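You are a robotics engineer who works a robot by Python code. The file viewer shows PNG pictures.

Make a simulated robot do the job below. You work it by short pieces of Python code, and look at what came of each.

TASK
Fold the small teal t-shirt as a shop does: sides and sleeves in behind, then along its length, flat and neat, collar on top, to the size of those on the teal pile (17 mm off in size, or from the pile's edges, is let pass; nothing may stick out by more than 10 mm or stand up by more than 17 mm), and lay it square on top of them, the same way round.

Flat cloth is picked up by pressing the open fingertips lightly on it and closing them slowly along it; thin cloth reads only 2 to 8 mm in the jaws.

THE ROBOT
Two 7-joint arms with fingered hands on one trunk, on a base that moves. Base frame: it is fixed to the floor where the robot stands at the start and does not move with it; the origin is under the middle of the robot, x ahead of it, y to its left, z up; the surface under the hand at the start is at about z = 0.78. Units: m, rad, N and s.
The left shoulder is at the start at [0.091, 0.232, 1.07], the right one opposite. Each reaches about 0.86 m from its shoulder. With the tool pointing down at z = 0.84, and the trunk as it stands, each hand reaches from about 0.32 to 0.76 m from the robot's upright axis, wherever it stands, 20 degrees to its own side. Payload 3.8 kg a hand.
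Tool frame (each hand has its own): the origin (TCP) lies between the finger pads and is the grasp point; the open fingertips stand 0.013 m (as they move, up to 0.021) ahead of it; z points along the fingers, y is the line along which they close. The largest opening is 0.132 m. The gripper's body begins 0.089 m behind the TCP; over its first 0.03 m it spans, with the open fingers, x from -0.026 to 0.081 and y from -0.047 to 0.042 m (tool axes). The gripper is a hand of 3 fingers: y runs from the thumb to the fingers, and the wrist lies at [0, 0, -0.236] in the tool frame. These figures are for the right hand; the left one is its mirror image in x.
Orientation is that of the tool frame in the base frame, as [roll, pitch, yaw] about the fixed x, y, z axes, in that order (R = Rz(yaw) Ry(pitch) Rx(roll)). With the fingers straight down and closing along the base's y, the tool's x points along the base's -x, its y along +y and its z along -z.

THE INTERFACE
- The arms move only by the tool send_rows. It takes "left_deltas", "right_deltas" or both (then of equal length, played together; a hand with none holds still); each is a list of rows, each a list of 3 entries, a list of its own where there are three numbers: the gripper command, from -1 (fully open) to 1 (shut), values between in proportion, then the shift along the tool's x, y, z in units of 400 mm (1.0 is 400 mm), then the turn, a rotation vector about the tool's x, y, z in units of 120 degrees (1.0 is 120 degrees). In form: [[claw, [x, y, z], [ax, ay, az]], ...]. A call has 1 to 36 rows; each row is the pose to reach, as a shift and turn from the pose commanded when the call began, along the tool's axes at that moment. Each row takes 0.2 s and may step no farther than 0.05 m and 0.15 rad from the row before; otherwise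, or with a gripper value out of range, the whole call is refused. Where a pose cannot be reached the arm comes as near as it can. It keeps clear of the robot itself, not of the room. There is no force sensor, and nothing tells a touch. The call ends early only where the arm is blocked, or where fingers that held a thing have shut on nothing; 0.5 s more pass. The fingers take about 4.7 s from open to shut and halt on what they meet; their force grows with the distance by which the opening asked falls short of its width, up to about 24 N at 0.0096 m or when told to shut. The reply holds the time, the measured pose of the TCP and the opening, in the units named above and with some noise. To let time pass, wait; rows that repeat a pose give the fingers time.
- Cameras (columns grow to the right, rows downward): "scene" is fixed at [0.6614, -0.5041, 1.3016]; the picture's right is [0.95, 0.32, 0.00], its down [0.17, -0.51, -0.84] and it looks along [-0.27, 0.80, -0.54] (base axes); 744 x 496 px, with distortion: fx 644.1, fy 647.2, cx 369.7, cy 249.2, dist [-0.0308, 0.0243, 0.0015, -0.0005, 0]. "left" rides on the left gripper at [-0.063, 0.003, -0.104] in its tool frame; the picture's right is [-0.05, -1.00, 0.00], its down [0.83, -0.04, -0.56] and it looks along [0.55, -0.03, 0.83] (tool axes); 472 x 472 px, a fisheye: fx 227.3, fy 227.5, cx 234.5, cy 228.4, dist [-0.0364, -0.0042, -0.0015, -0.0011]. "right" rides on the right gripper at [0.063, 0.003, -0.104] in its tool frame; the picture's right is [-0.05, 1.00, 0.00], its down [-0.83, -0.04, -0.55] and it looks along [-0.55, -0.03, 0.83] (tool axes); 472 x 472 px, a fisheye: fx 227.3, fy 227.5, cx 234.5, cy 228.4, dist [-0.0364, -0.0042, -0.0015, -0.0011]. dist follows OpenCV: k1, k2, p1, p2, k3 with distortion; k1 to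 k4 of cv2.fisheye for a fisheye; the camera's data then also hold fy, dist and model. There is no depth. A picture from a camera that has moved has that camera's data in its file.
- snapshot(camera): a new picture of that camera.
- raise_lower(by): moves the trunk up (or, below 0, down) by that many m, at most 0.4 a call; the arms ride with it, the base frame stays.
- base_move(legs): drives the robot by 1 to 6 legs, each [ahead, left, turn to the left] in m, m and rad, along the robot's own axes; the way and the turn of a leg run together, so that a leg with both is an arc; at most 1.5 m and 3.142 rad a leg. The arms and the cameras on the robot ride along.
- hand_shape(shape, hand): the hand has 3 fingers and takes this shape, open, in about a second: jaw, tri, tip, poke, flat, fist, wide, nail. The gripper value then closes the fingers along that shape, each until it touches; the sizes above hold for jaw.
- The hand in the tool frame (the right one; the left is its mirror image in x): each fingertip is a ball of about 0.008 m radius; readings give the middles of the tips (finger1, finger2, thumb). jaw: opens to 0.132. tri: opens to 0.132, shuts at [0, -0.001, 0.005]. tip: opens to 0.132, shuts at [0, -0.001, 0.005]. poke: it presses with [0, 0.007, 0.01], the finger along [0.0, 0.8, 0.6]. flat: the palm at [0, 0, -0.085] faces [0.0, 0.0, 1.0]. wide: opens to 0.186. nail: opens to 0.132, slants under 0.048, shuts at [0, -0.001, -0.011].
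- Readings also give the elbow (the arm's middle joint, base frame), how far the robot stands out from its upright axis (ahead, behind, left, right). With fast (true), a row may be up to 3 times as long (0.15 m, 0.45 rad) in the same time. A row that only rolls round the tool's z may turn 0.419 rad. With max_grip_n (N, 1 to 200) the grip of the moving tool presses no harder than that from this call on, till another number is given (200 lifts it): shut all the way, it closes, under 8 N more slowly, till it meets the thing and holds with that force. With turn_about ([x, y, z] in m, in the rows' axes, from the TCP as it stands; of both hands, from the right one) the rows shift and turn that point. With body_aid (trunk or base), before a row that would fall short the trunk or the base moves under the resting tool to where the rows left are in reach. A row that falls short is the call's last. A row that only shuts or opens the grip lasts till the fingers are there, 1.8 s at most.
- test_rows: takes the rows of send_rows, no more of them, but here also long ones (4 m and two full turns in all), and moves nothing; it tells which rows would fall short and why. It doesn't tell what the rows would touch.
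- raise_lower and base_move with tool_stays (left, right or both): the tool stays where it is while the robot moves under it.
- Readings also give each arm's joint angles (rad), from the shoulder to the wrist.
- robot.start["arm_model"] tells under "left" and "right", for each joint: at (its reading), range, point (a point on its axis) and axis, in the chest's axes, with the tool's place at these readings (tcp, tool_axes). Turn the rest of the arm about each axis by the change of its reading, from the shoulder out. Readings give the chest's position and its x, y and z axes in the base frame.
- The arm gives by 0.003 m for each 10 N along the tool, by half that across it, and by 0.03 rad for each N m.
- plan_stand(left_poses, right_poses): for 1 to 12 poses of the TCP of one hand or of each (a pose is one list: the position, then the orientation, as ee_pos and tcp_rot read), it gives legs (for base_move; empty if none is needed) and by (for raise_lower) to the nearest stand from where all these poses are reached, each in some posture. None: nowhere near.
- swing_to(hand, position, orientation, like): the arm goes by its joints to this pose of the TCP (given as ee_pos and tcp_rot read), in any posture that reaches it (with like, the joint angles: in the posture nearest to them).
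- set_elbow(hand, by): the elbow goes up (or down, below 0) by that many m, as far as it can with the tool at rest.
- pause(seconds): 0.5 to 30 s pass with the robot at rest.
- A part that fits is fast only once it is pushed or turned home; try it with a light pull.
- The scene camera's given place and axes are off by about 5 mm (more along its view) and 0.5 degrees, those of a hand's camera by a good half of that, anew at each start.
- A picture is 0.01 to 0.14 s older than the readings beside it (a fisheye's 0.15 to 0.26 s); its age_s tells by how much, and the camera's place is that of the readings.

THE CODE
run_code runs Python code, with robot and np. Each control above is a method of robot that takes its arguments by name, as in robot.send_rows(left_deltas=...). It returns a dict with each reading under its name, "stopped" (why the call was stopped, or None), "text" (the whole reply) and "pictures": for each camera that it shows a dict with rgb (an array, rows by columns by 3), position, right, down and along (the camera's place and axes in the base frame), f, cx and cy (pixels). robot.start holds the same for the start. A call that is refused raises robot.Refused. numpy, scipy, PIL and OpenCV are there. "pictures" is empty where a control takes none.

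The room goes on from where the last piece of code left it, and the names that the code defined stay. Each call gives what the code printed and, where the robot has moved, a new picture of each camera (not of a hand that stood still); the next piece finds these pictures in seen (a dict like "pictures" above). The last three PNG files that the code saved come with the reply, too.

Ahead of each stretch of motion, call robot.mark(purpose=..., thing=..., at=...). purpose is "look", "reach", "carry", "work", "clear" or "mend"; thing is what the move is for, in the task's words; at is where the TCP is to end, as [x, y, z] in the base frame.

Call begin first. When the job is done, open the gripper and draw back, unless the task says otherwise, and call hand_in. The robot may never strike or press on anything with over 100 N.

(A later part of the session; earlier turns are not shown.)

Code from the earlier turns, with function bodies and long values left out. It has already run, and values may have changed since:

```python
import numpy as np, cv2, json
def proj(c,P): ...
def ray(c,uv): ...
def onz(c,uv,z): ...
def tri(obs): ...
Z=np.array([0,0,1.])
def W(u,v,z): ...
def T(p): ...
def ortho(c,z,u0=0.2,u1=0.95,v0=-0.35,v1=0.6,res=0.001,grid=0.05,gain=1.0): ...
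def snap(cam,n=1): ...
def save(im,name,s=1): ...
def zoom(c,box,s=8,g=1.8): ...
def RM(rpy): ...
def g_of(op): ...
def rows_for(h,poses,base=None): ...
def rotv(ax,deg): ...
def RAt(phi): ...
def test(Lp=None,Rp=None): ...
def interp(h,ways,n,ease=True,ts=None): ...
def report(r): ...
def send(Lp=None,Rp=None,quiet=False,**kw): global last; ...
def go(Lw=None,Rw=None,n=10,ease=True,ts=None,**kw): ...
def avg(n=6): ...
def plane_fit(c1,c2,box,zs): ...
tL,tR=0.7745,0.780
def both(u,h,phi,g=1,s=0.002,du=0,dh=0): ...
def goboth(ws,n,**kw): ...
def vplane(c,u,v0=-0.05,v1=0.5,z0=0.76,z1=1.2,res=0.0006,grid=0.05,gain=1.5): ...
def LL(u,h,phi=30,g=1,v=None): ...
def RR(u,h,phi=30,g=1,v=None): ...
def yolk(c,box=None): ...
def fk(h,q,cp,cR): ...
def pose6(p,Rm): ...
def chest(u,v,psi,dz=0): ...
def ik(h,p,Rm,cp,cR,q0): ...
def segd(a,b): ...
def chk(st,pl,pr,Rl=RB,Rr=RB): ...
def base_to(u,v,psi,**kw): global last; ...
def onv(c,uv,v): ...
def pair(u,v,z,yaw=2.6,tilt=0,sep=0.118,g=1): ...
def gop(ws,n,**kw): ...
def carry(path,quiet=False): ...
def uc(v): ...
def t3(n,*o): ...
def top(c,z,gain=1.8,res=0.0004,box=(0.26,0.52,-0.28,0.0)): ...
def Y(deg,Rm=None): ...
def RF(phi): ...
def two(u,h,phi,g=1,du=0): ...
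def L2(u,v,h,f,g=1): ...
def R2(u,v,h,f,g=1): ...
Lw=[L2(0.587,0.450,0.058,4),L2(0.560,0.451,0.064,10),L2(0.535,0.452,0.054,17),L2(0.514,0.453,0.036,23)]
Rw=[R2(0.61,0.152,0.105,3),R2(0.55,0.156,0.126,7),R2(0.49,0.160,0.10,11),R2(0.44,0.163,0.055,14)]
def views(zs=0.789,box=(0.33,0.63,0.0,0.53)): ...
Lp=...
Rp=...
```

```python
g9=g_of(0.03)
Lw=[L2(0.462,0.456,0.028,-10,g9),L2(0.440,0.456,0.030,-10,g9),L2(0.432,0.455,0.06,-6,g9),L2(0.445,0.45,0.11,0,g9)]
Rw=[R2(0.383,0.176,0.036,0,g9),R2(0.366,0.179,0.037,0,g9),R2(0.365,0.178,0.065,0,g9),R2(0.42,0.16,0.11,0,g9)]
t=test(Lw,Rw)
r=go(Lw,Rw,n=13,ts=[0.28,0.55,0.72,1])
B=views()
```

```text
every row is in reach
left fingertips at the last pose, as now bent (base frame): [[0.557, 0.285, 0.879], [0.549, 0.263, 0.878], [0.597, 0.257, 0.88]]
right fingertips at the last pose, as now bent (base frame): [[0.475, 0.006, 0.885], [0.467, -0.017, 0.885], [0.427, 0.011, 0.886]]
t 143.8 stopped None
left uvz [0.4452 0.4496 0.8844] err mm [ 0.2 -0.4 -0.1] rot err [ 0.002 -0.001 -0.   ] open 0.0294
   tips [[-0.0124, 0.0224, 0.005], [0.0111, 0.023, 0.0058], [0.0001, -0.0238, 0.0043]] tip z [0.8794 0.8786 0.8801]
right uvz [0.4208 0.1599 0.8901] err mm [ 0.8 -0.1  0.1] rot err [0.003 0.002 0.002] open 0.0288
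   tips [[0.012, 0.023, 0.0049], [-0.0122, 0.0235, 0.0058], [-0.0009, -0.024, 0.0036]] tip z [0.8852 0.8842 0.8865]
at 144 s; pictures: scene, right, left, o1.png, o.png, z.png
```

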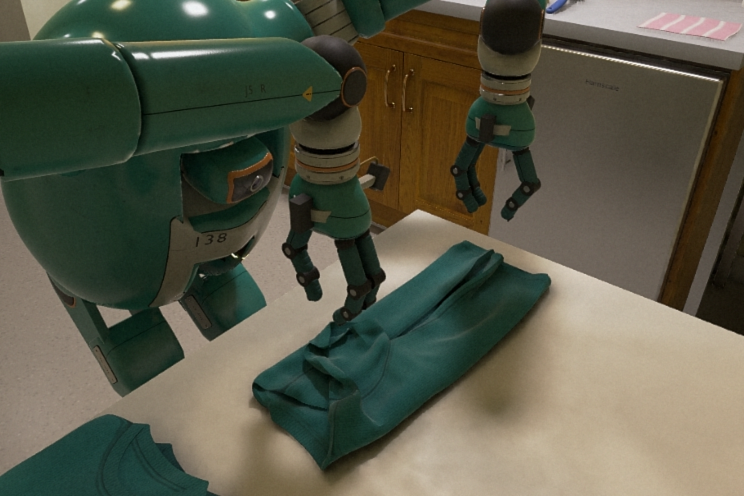

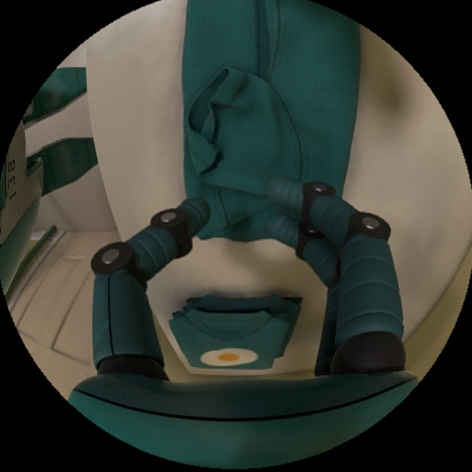

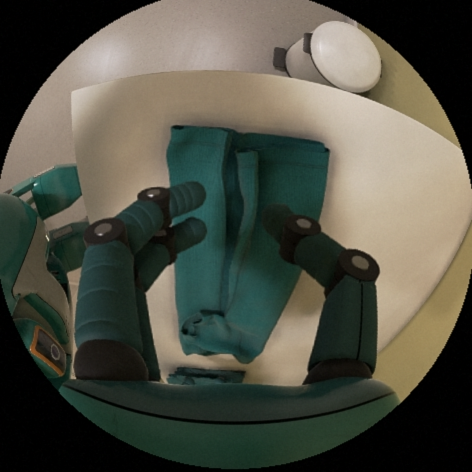

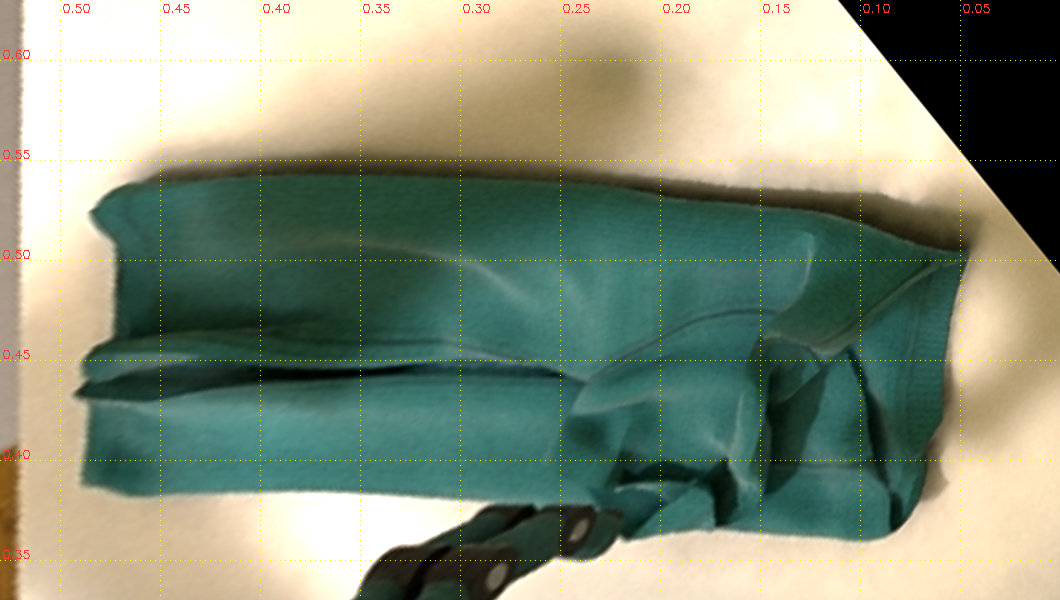

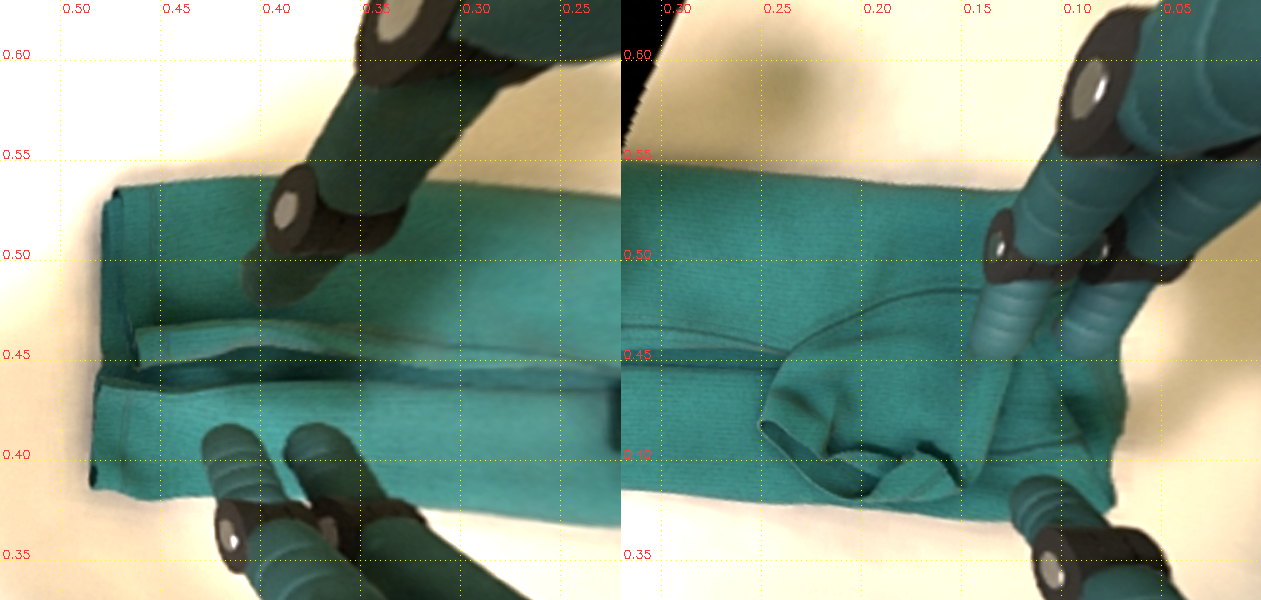

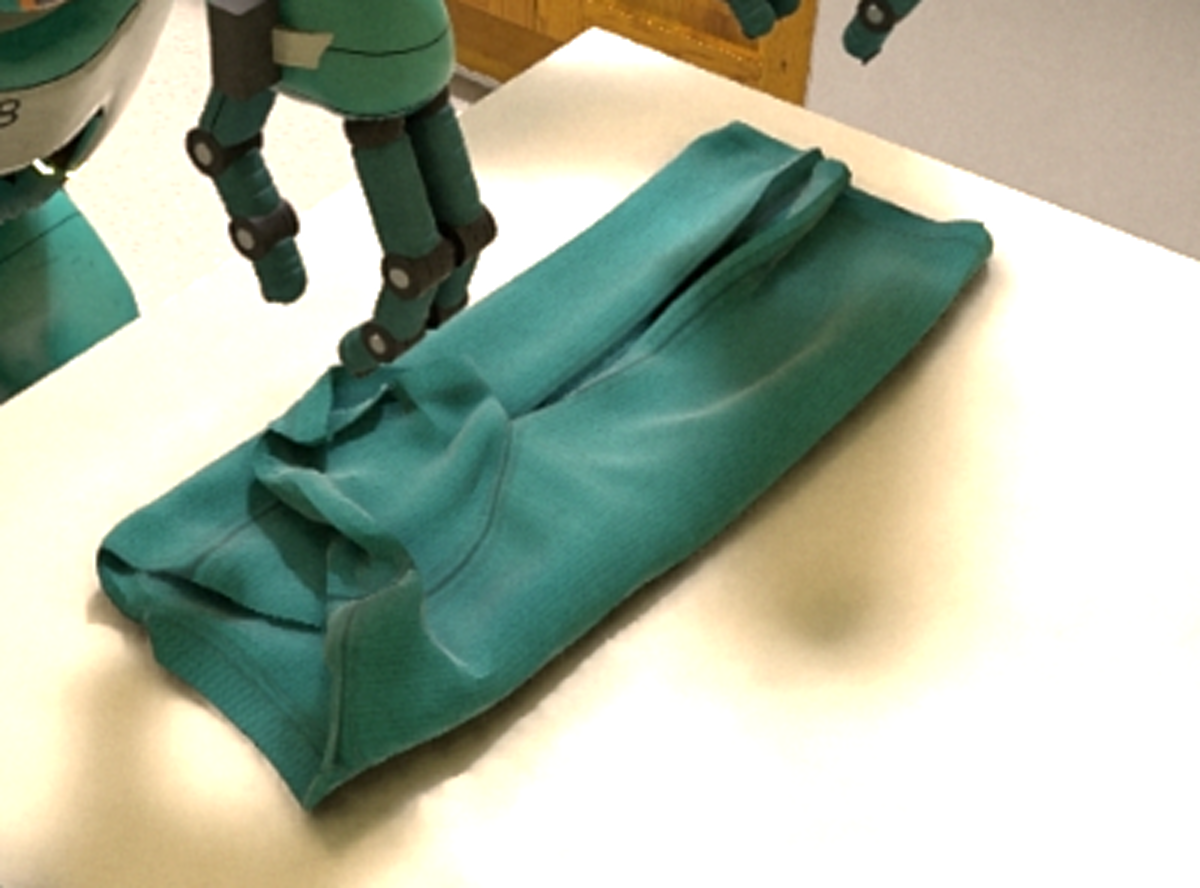

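```python
Q={k:snap(k,6) for k in ('scene','left','right')}
save(zoom(Q['right'],(170,40,370,260),5,2.3),'z1.png')
save(zoom(Q['scene'],(240,305,420,480),6,2.2),'z2.png')
save(zoom(Q['left'],(165,290,295,375),8,2.0),'z3.png')
```

```text
at 144 s; pictures: z1.png, z2.png, z3.png
```

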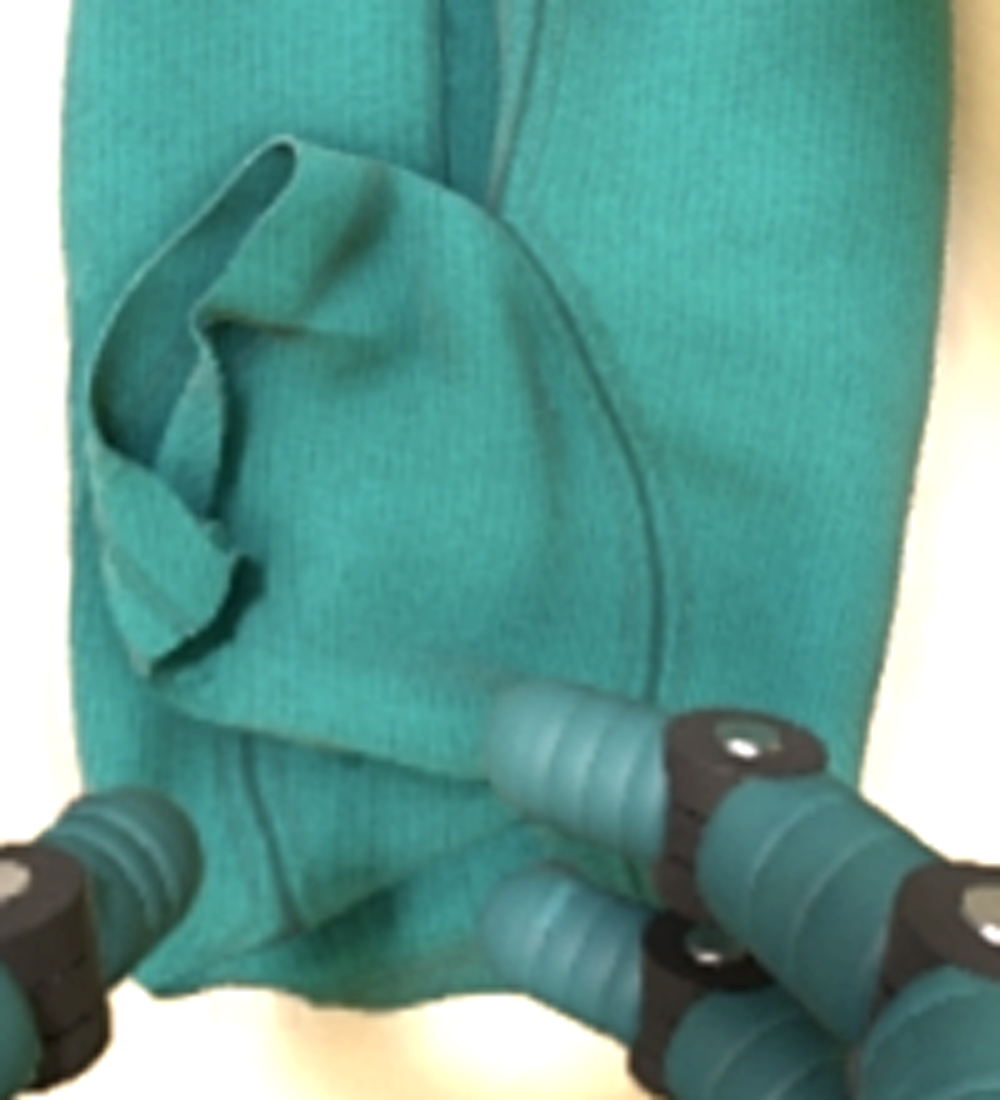

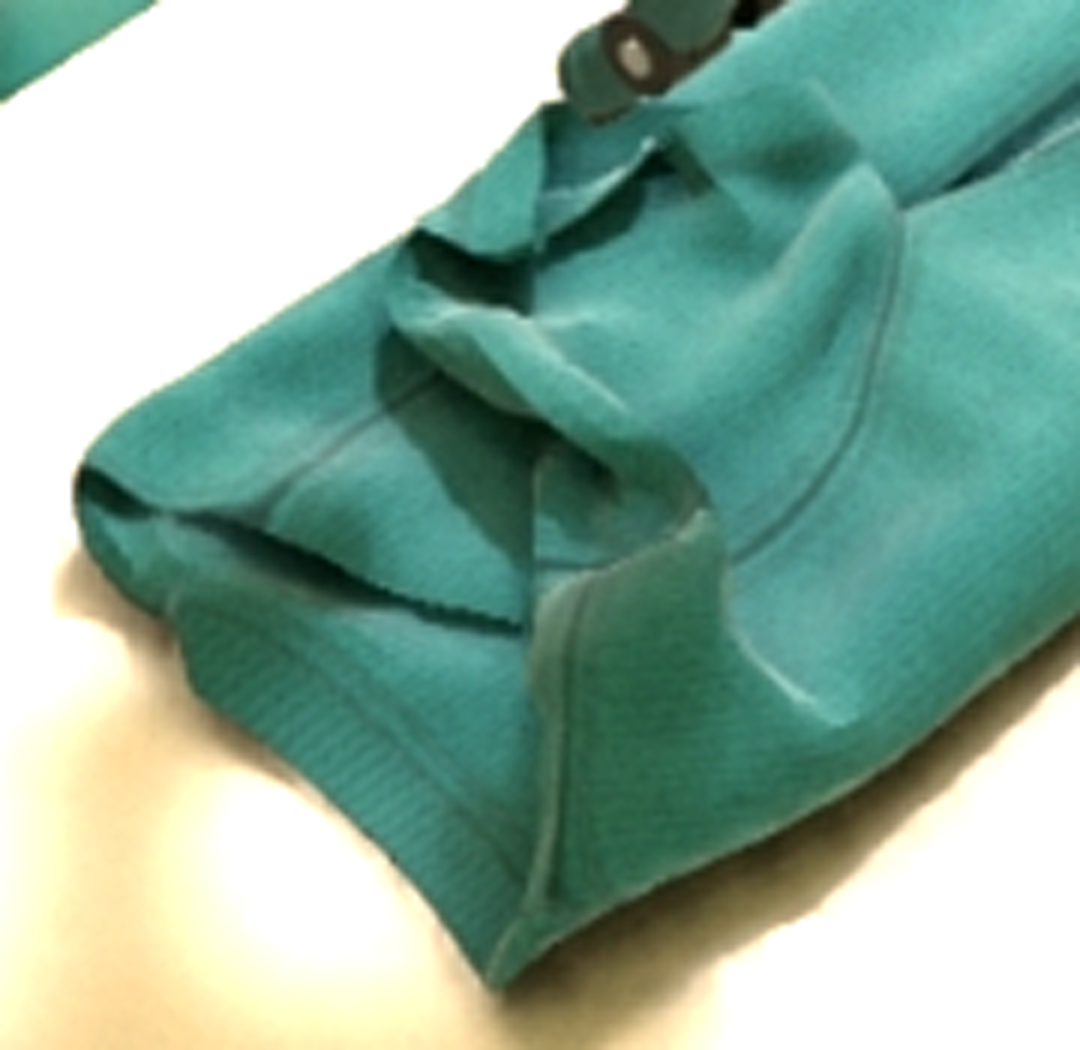

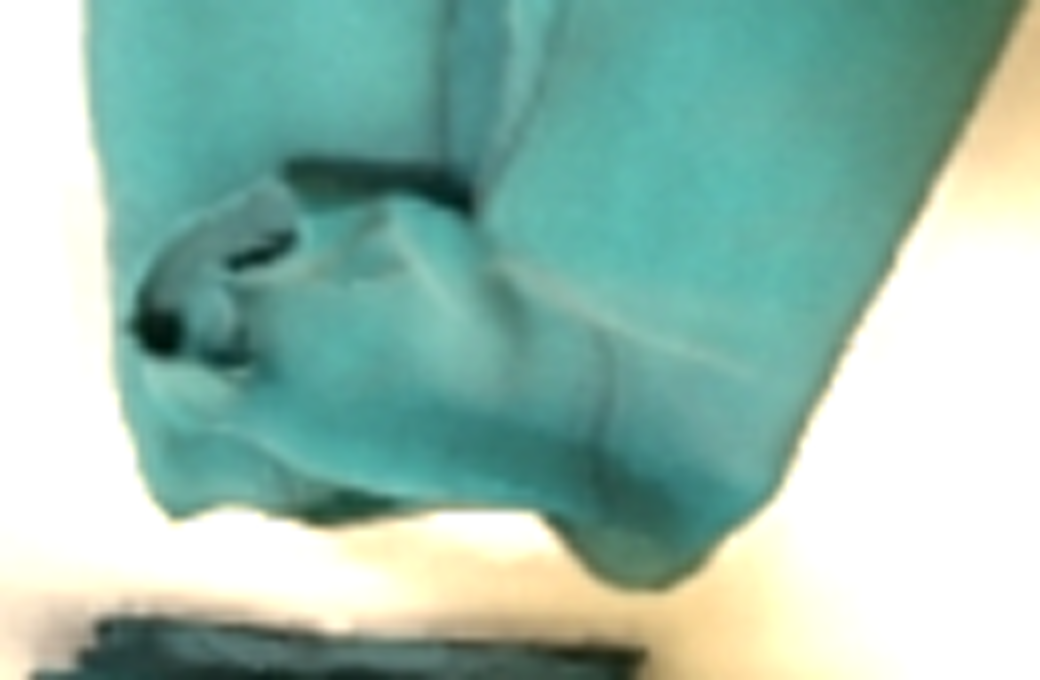

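```python
robot.mark(purpose='work',thing='small teal t-shirt: pat the far sleeve flat',at=W(0.458,0.122,0.803).tolist())
g10=g_of(0.05)
r=go(None,[R2(0.452,0.142,0.062,0,g10),R2(0.455,0.133,0.036,0,g10),R2(0.458,0.124,0.023,0,g10)],n=9,ts=[0.45,0.72,1])
B={k:snap(k,2) for k in ('scene','right')}
save(zoom(B['scene'],(240,305,420,480),5,2.2),'z2.png')
save(zoom(B['right'],(110,60,370,320),3,2.3),'z1.png')
```

```text
t 145.9 stopped None
left uvz [0.4452 0.4498 0.8843] err mm [ 0.2 -0.2 -0.2] rot err [ 0.002  0.002 -0.   ] open 0.0294
   tips [[-0.0124, 0.0224, 0.005], [0.0111, 0.023, 0.0058], [0.0001, -0.0238, 0.0043]] tip z [0.8794 0.8785 0.88  ]
right uvz [0.4587 0.1239 0.8028] err mm [ 0.7 -0.1 -0.2] rot err [0.002 0.    0.004] open 0.048
   tips [[0.0119, 0.0326, 0.005], [-0.0126, 0.0318, 0.0054], [0.0001, -0.0333, 0.0041]] tip z [0.7978 0.7974 0.7987]
at 146 s; pictures: scene, right, z2.png, z1.png
```

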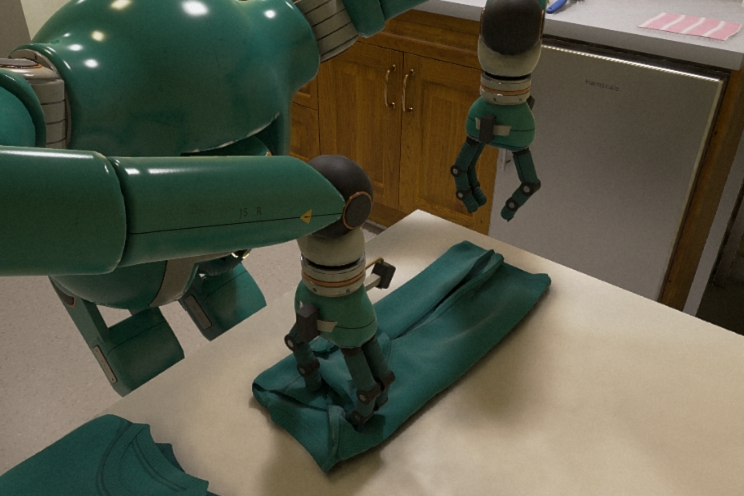

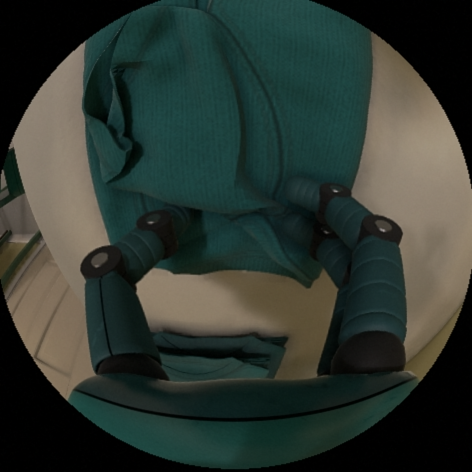

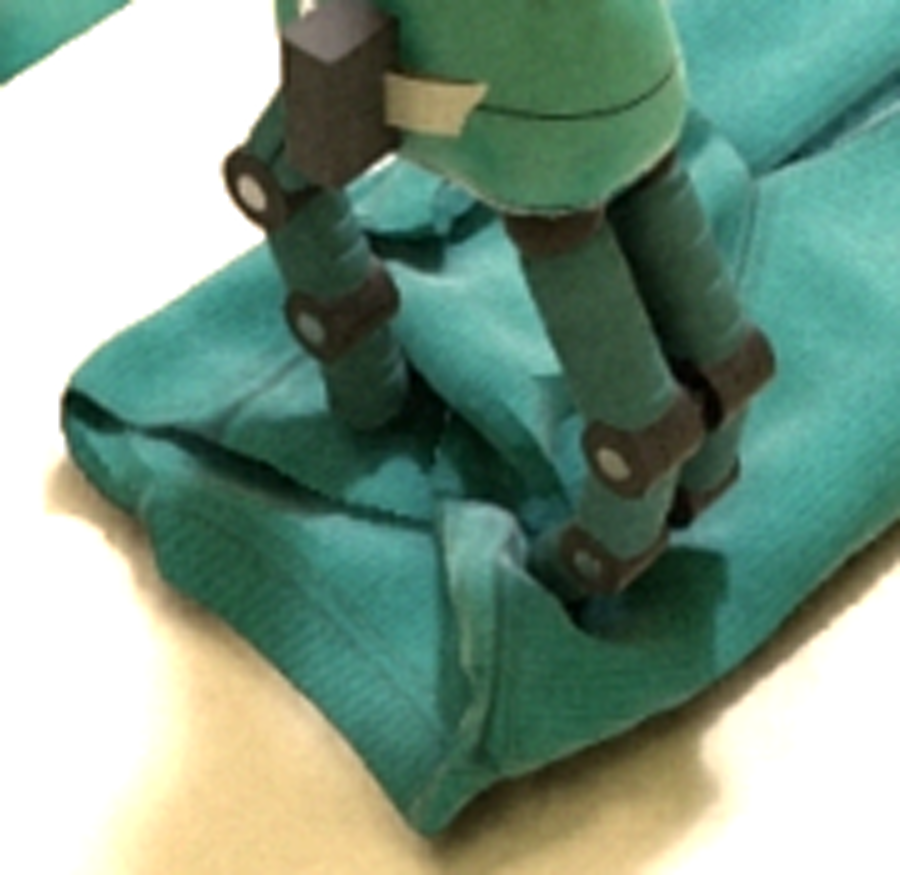

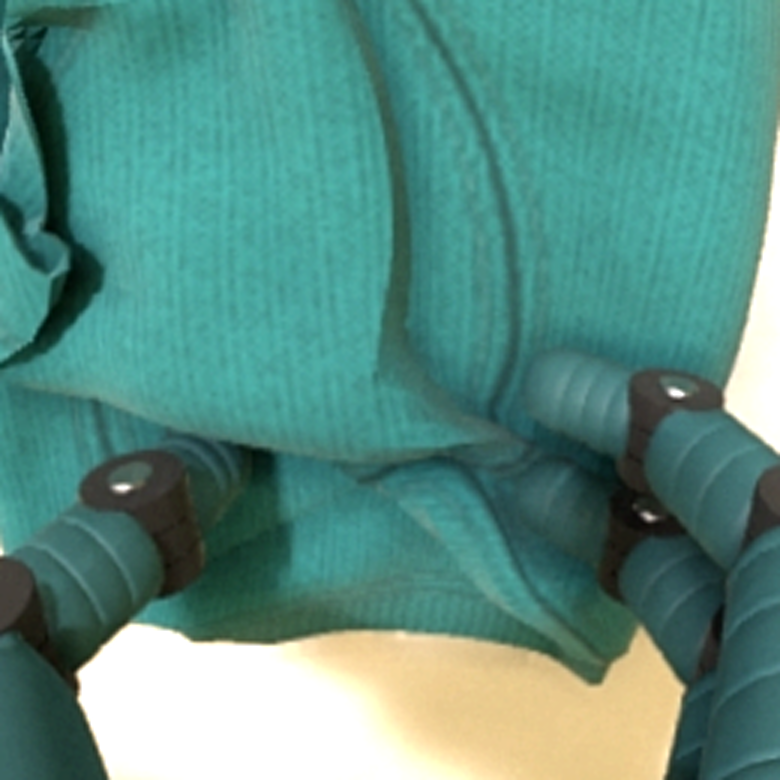

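```python
r=send(None,[R2(0.458+d/2,0.124-d*0.1,0.0215,0,g_of(0.05+d)) for d in (0.0,0.006,0.012,0.018,0.024,0.030)])
B={k:snap(k,2) for k in ('scene','right')}
save(zoom(B['scene'],(240,305,420,480),5,2.2),'z2.png')
save(zoom(B['right'],(70,20,410,320),3,2.3),'z1.png')
```

```text
t 147.6 stopped None
left uvz [0.4453 0.4498 0.8843] err mm [ 0.3 -0.2 -0.2] rot err [ 0.002  0.002 -0.   ] open 0.0294
   tips [[-0.0124, 0.0224, 0.005], [0.0111, 0.023, 0.0058], [0.0001, -0.0238, 0.0043]] tip z [0.8794 0.8785 0.88  ]
right uvz [0.4736 0.1205 0.8018] err mm [ 0.6 -0.5  0.3] rot err [0.002 0.002 0.002] open 0.0787
   tips [[0.0119, 0.047, 0.0055], [-0.0122, 0.047, 0.0064], [-0.0001, -0.0487, 0.0035]] tip z [0.7962 0.7953 0.7984]
at 148 s; pictures: scene, right, z2.png, z1.png
```

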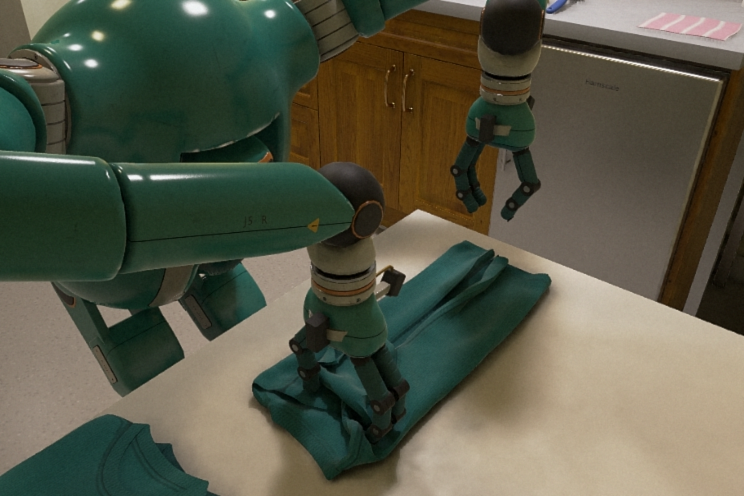

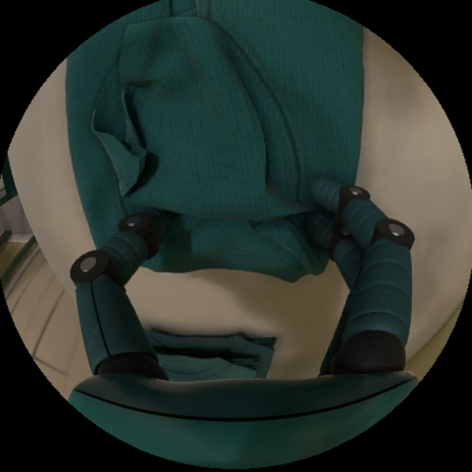

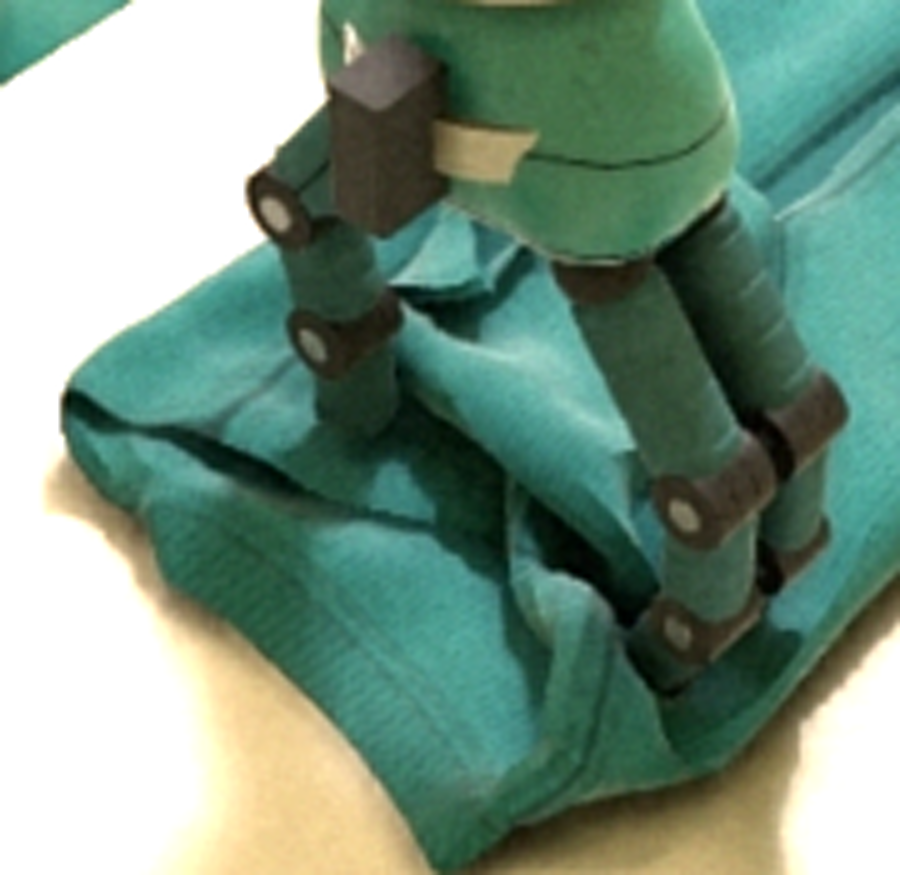

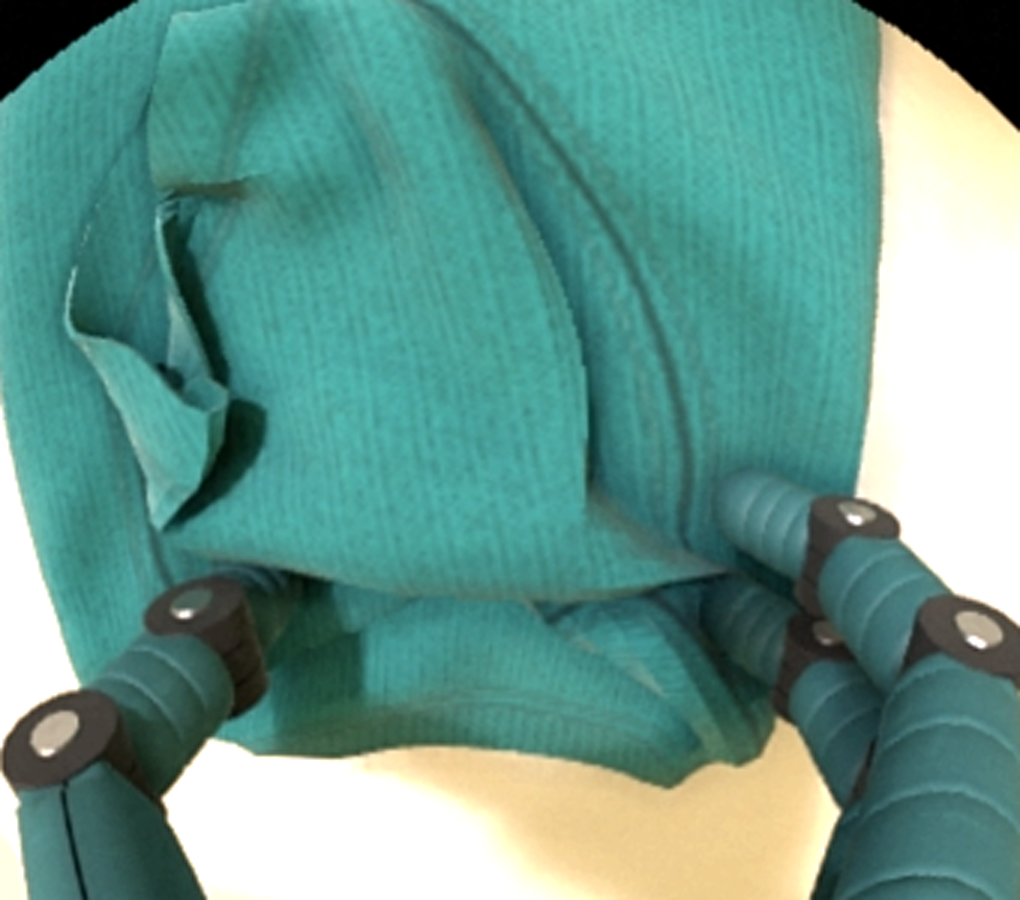

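```python
r=go(None,[R2(0.472,0.123,0.05,0,g_of(0.075)),R2(0.455,0.15,0.085,0,g_of(0.055))],n=7)
Q={k:snap(k,4) for k in ('scene','left','right')}
save(zoom(Q['right'],(130,30,400,270),4,2.3),'z1.png')
save(np.hstack([zoom(Q['scene'],(240,305,420,485),5,2.2),cv2.resize(zoom(Q['left'],(165,290,295,375),7,2.0),(900,900))]),'z2.png')
save(np.hstack([ortho(Q['scene'],0.792,0.34,0.58,0.02,0.3,0.0004,gain=1.8),ortho(Q['right'],0.792,0.34,0.58,0.02,0.3,0.0004,gain=2)]),'o.png')
```

```text
t 149.5 stopped None
left uvz [0.4452 0.4498 0.8844] err mm [ 0.2 -0.2 -0.1] rot err [ 0.003  0.002 -0.   ] open 0.0294
   tips [[-0.0124, 0.0224, 0.005], [0.0111, 0.023, 0.0058], [0.0001, -0.0238, 0.0043]] tip z [0.8795 0.8786 0.8801]
right uvz [0.4549 0.1499 0.8649] err mm [-0.1 -0.1 -0.1] rot err [ 0.002 -0.001  0.002] open 0.0531
   tips [[0.0122, 0.0354, 0.0056], [-0.0117, 0.0355, 0.0045], [-0.0003, -0.0362, 0.004]] tip z [0.8593 0.8604 0.8609]
at 149 s; pictures: scene, right, z1.png, z2.png, o.png
```

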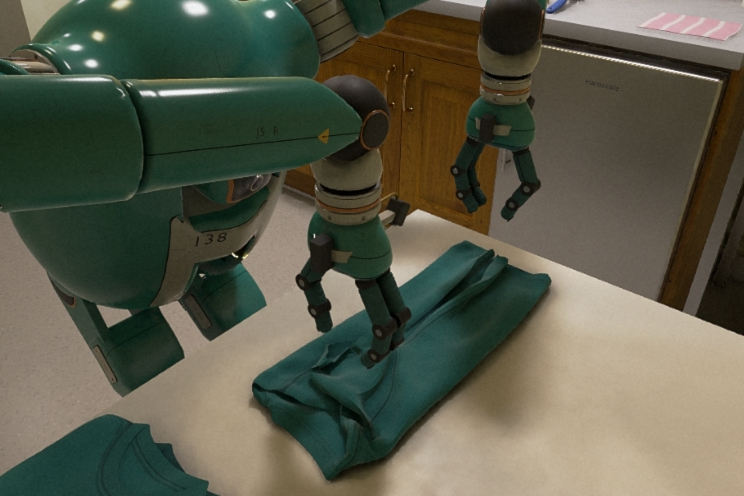

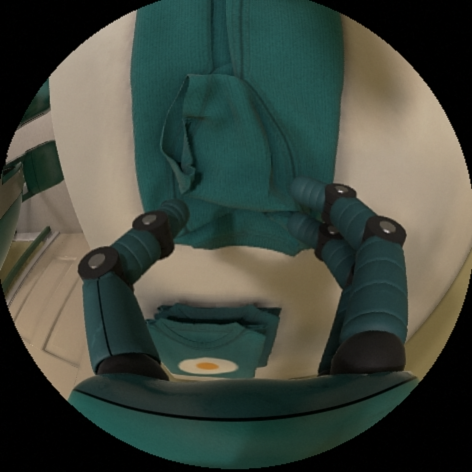

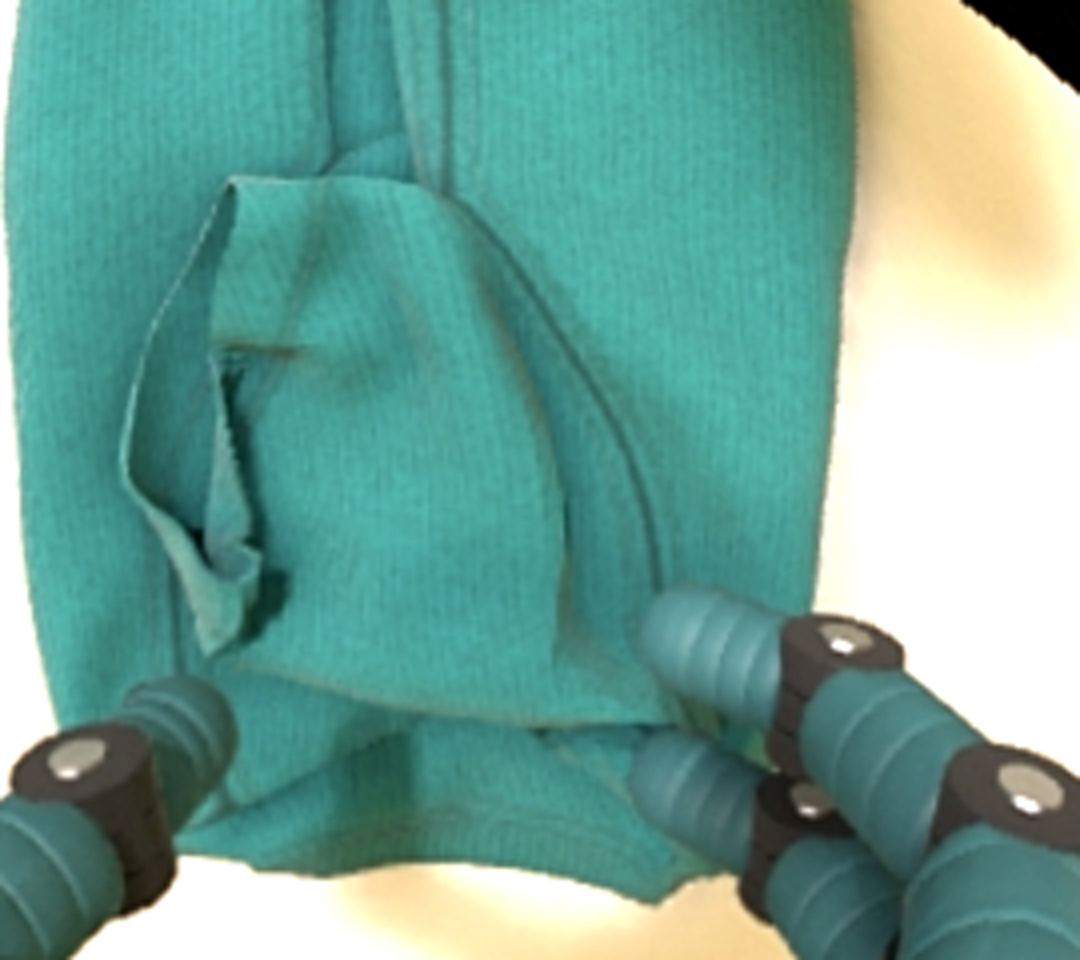

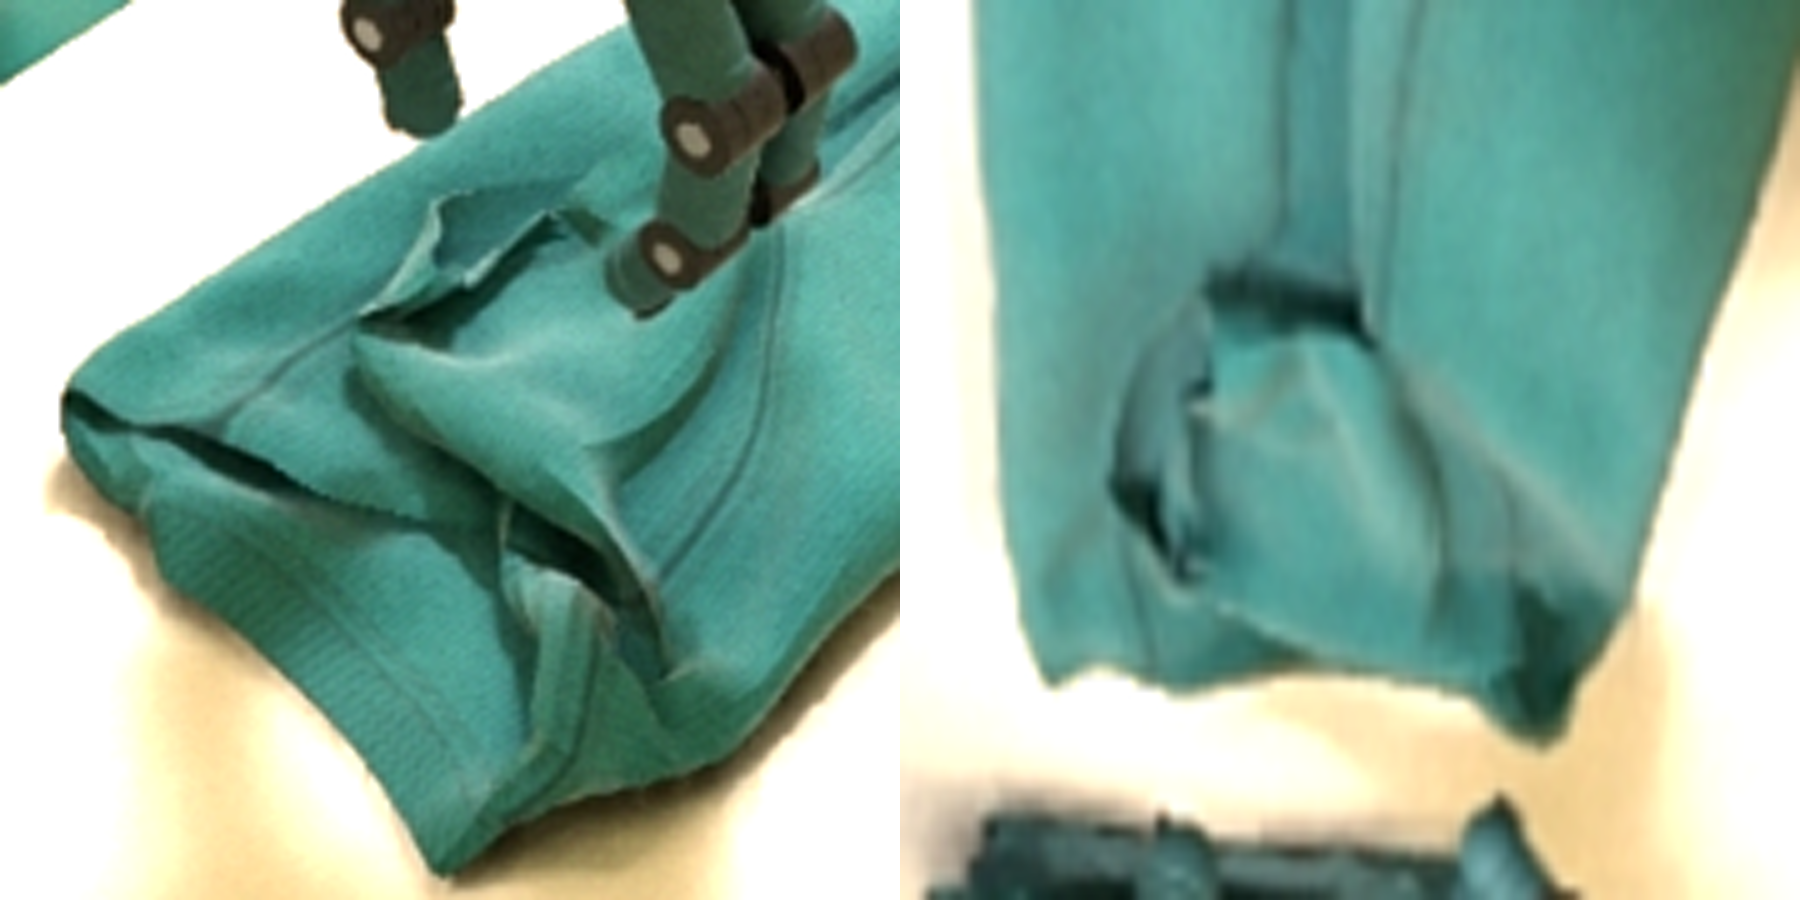

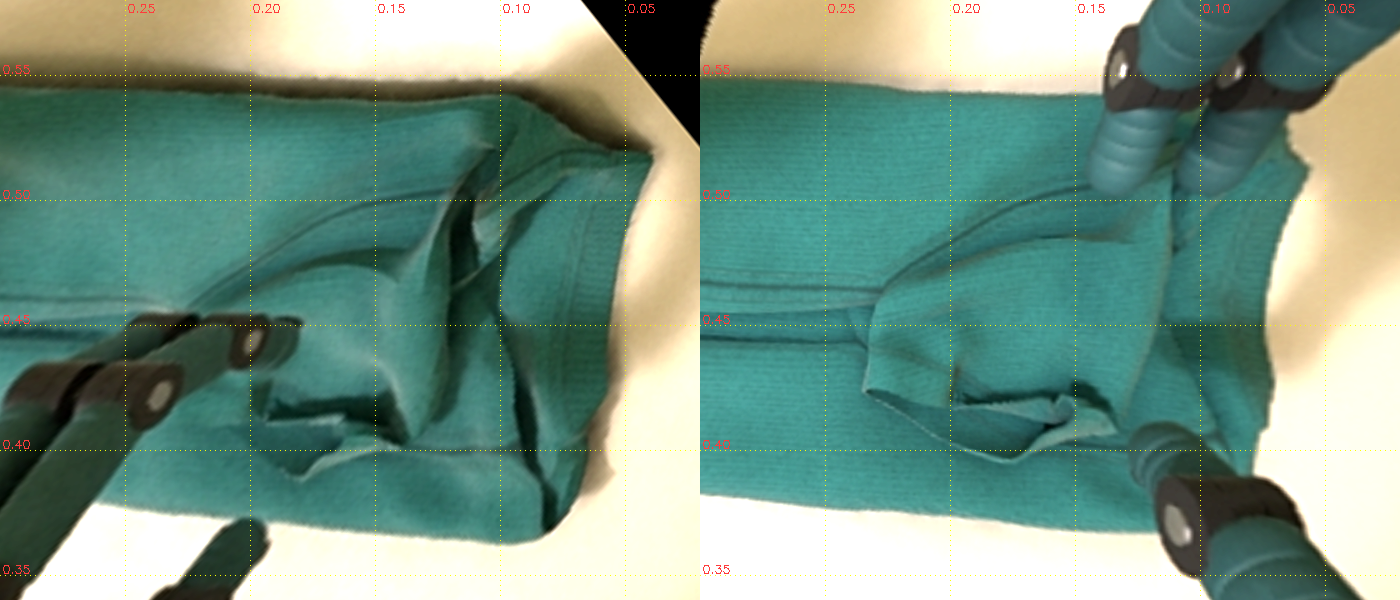

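```python
def digits(Pf,Pt):
    # pose and grip that put the fingers' middle at Pf and the thumb tip at Pt (table frame u,v,z), hand upright across that line
    Pf=W(*Pf);Pt=W(*Pt)-0.001*Z; y=Pf-Pt; d=np.linalg.norm(y); y/=d
    z=-Z-(-Z@y)*y; z/=np.linalg.norm(z); Rm=np.stack([np.cross(y,z),y,z],1)
    return ((Pf+Pt)/2-0.005*z,Rm,g_of(d-0.0155))
robot.mark(purpose='work',thing='small teal t-shirt: smooth the far sleeve flat',at=W(0.445,0.155,0.802).tolist())
pf=(0.508,0.155,tR+0.0145)
a=digits((0.508,0.155,tR+0.05),(0.468,0.155,tR+0.055)); b=digits(pf,(0.468,0.155,tR+0.020))
r=go(None,[a,b],n=9,ts=[0.6,1])
r=send(None,[digits(pf,(u,0.155,tR+0.020)) for u in np.arange(0.461,0.383,-0.007)])
B={k:snap(k,2) for k in ('scene','right')}
save(zoom(B['scene'],(240,305,420,485),5,2.2),'z2.png')
save(zoom(B['right'],(50,20,410,320),3,2.3),'z1.png')
```

```text
t 151.6 stopped None
left uvz [0.4452 0.4497 0.8844] err mm [ 0.2 -0.3 -0.1] rot err [ 0.003  0.002 -0.   ] open 0.0294
   tips [[-0.0124, 0.0224, 0.005], [0.0111, 0.023, 0.0058], [0.0001, -0.0238, 0.0043]] tip z [0.8795 0.8786 0.8801]
right uvz [0.4891 0.1551 0.8028] err mm [0.5 0.1 1.1] rot err [ 0.003 -0.     0.001] open 0.0237
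   tips [[0.0123, 0.02, 0.005], [-0.0116, 0.0206, 0.0048], [-0.0003, -0.0216, 0.0035]] tip z [0.7956 0.7957 0.8017]
t 154.5 stopped None
left uvz [0.4453 0.4498 0.8844] err mm [ 0.3 -0.2 -0.1] rot err [ 0.002  0.002 -0.   ] open 0.0294
   tips [[-0.0124, 0.0224, 0.005], [0.0111, 0.023, 0.0058], [0.0001, -0.0238, 0.0043]] tip z [0.8795 0.8786 0.8801]
right uvz [0.4466 0.1547 0.8023] err mm [ 0.4 -0.3  0.6] rot err [-0.004 -0.002  0.002] open 0.1107
   tips [[0.0123, 0.0681, 0.0035], [-0.0123, 0.0636, 0.0055], [-0.0001, -0.0626, 0.0036]] tip z [0.7964 0.7947 0.8009]
at 155 s; pictures: scene, right, z2.png, z1.png
```

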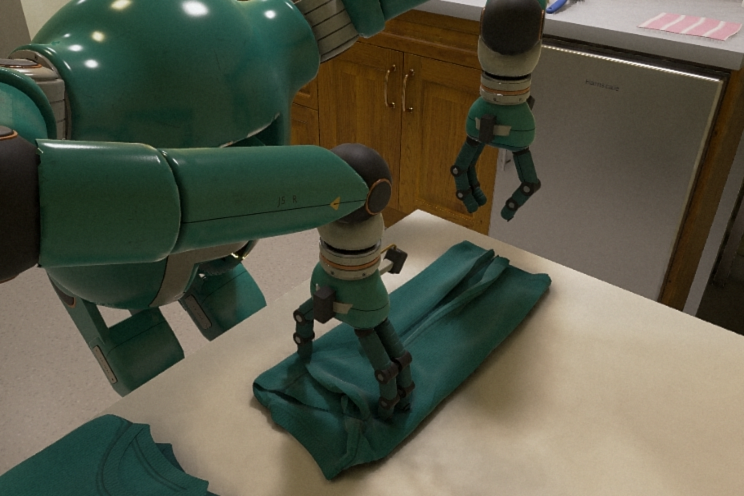

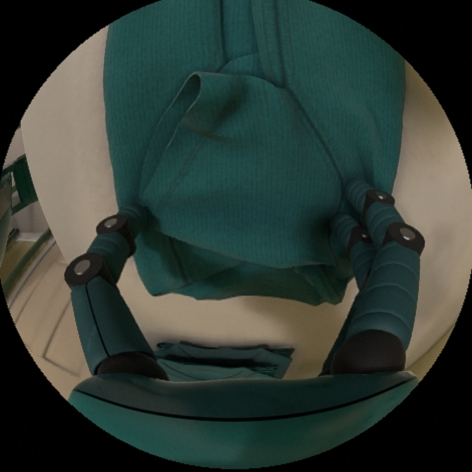

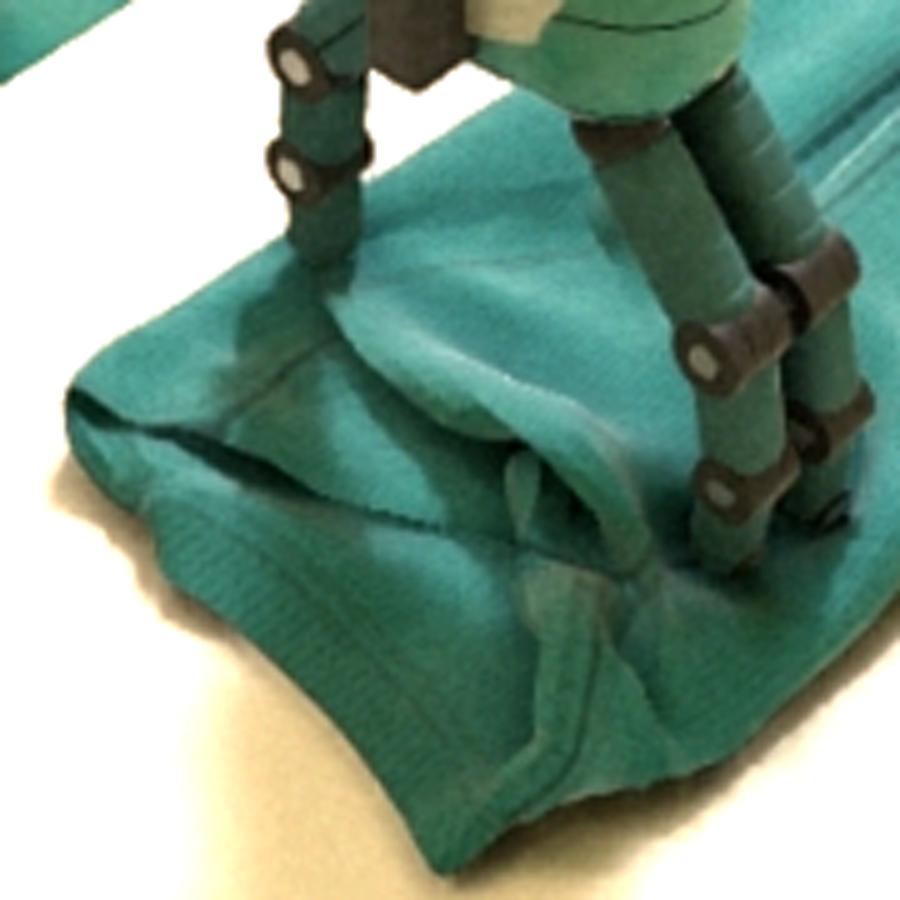

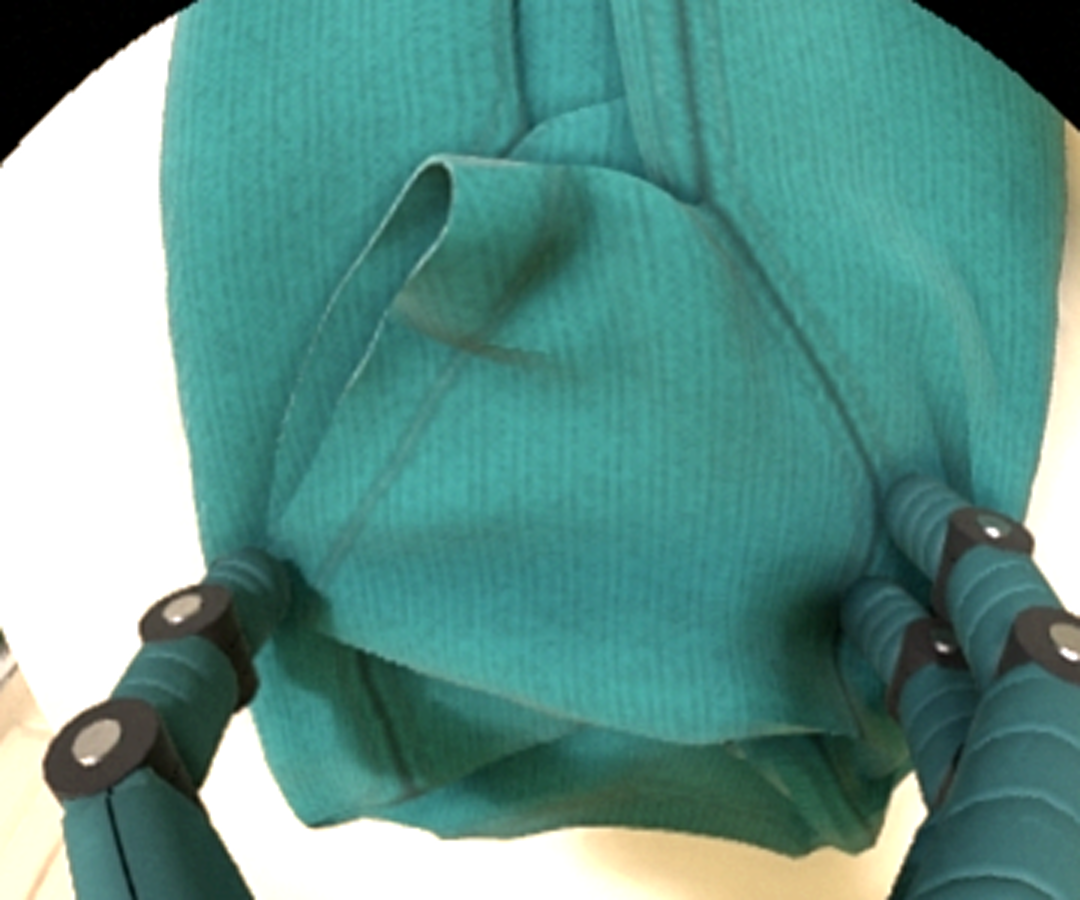

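```python
B=views(); save(B['scene']['rgb'],'s.png',1.5)
```

```text
at 155 s; pictures: o.png, z.png, s.png
```

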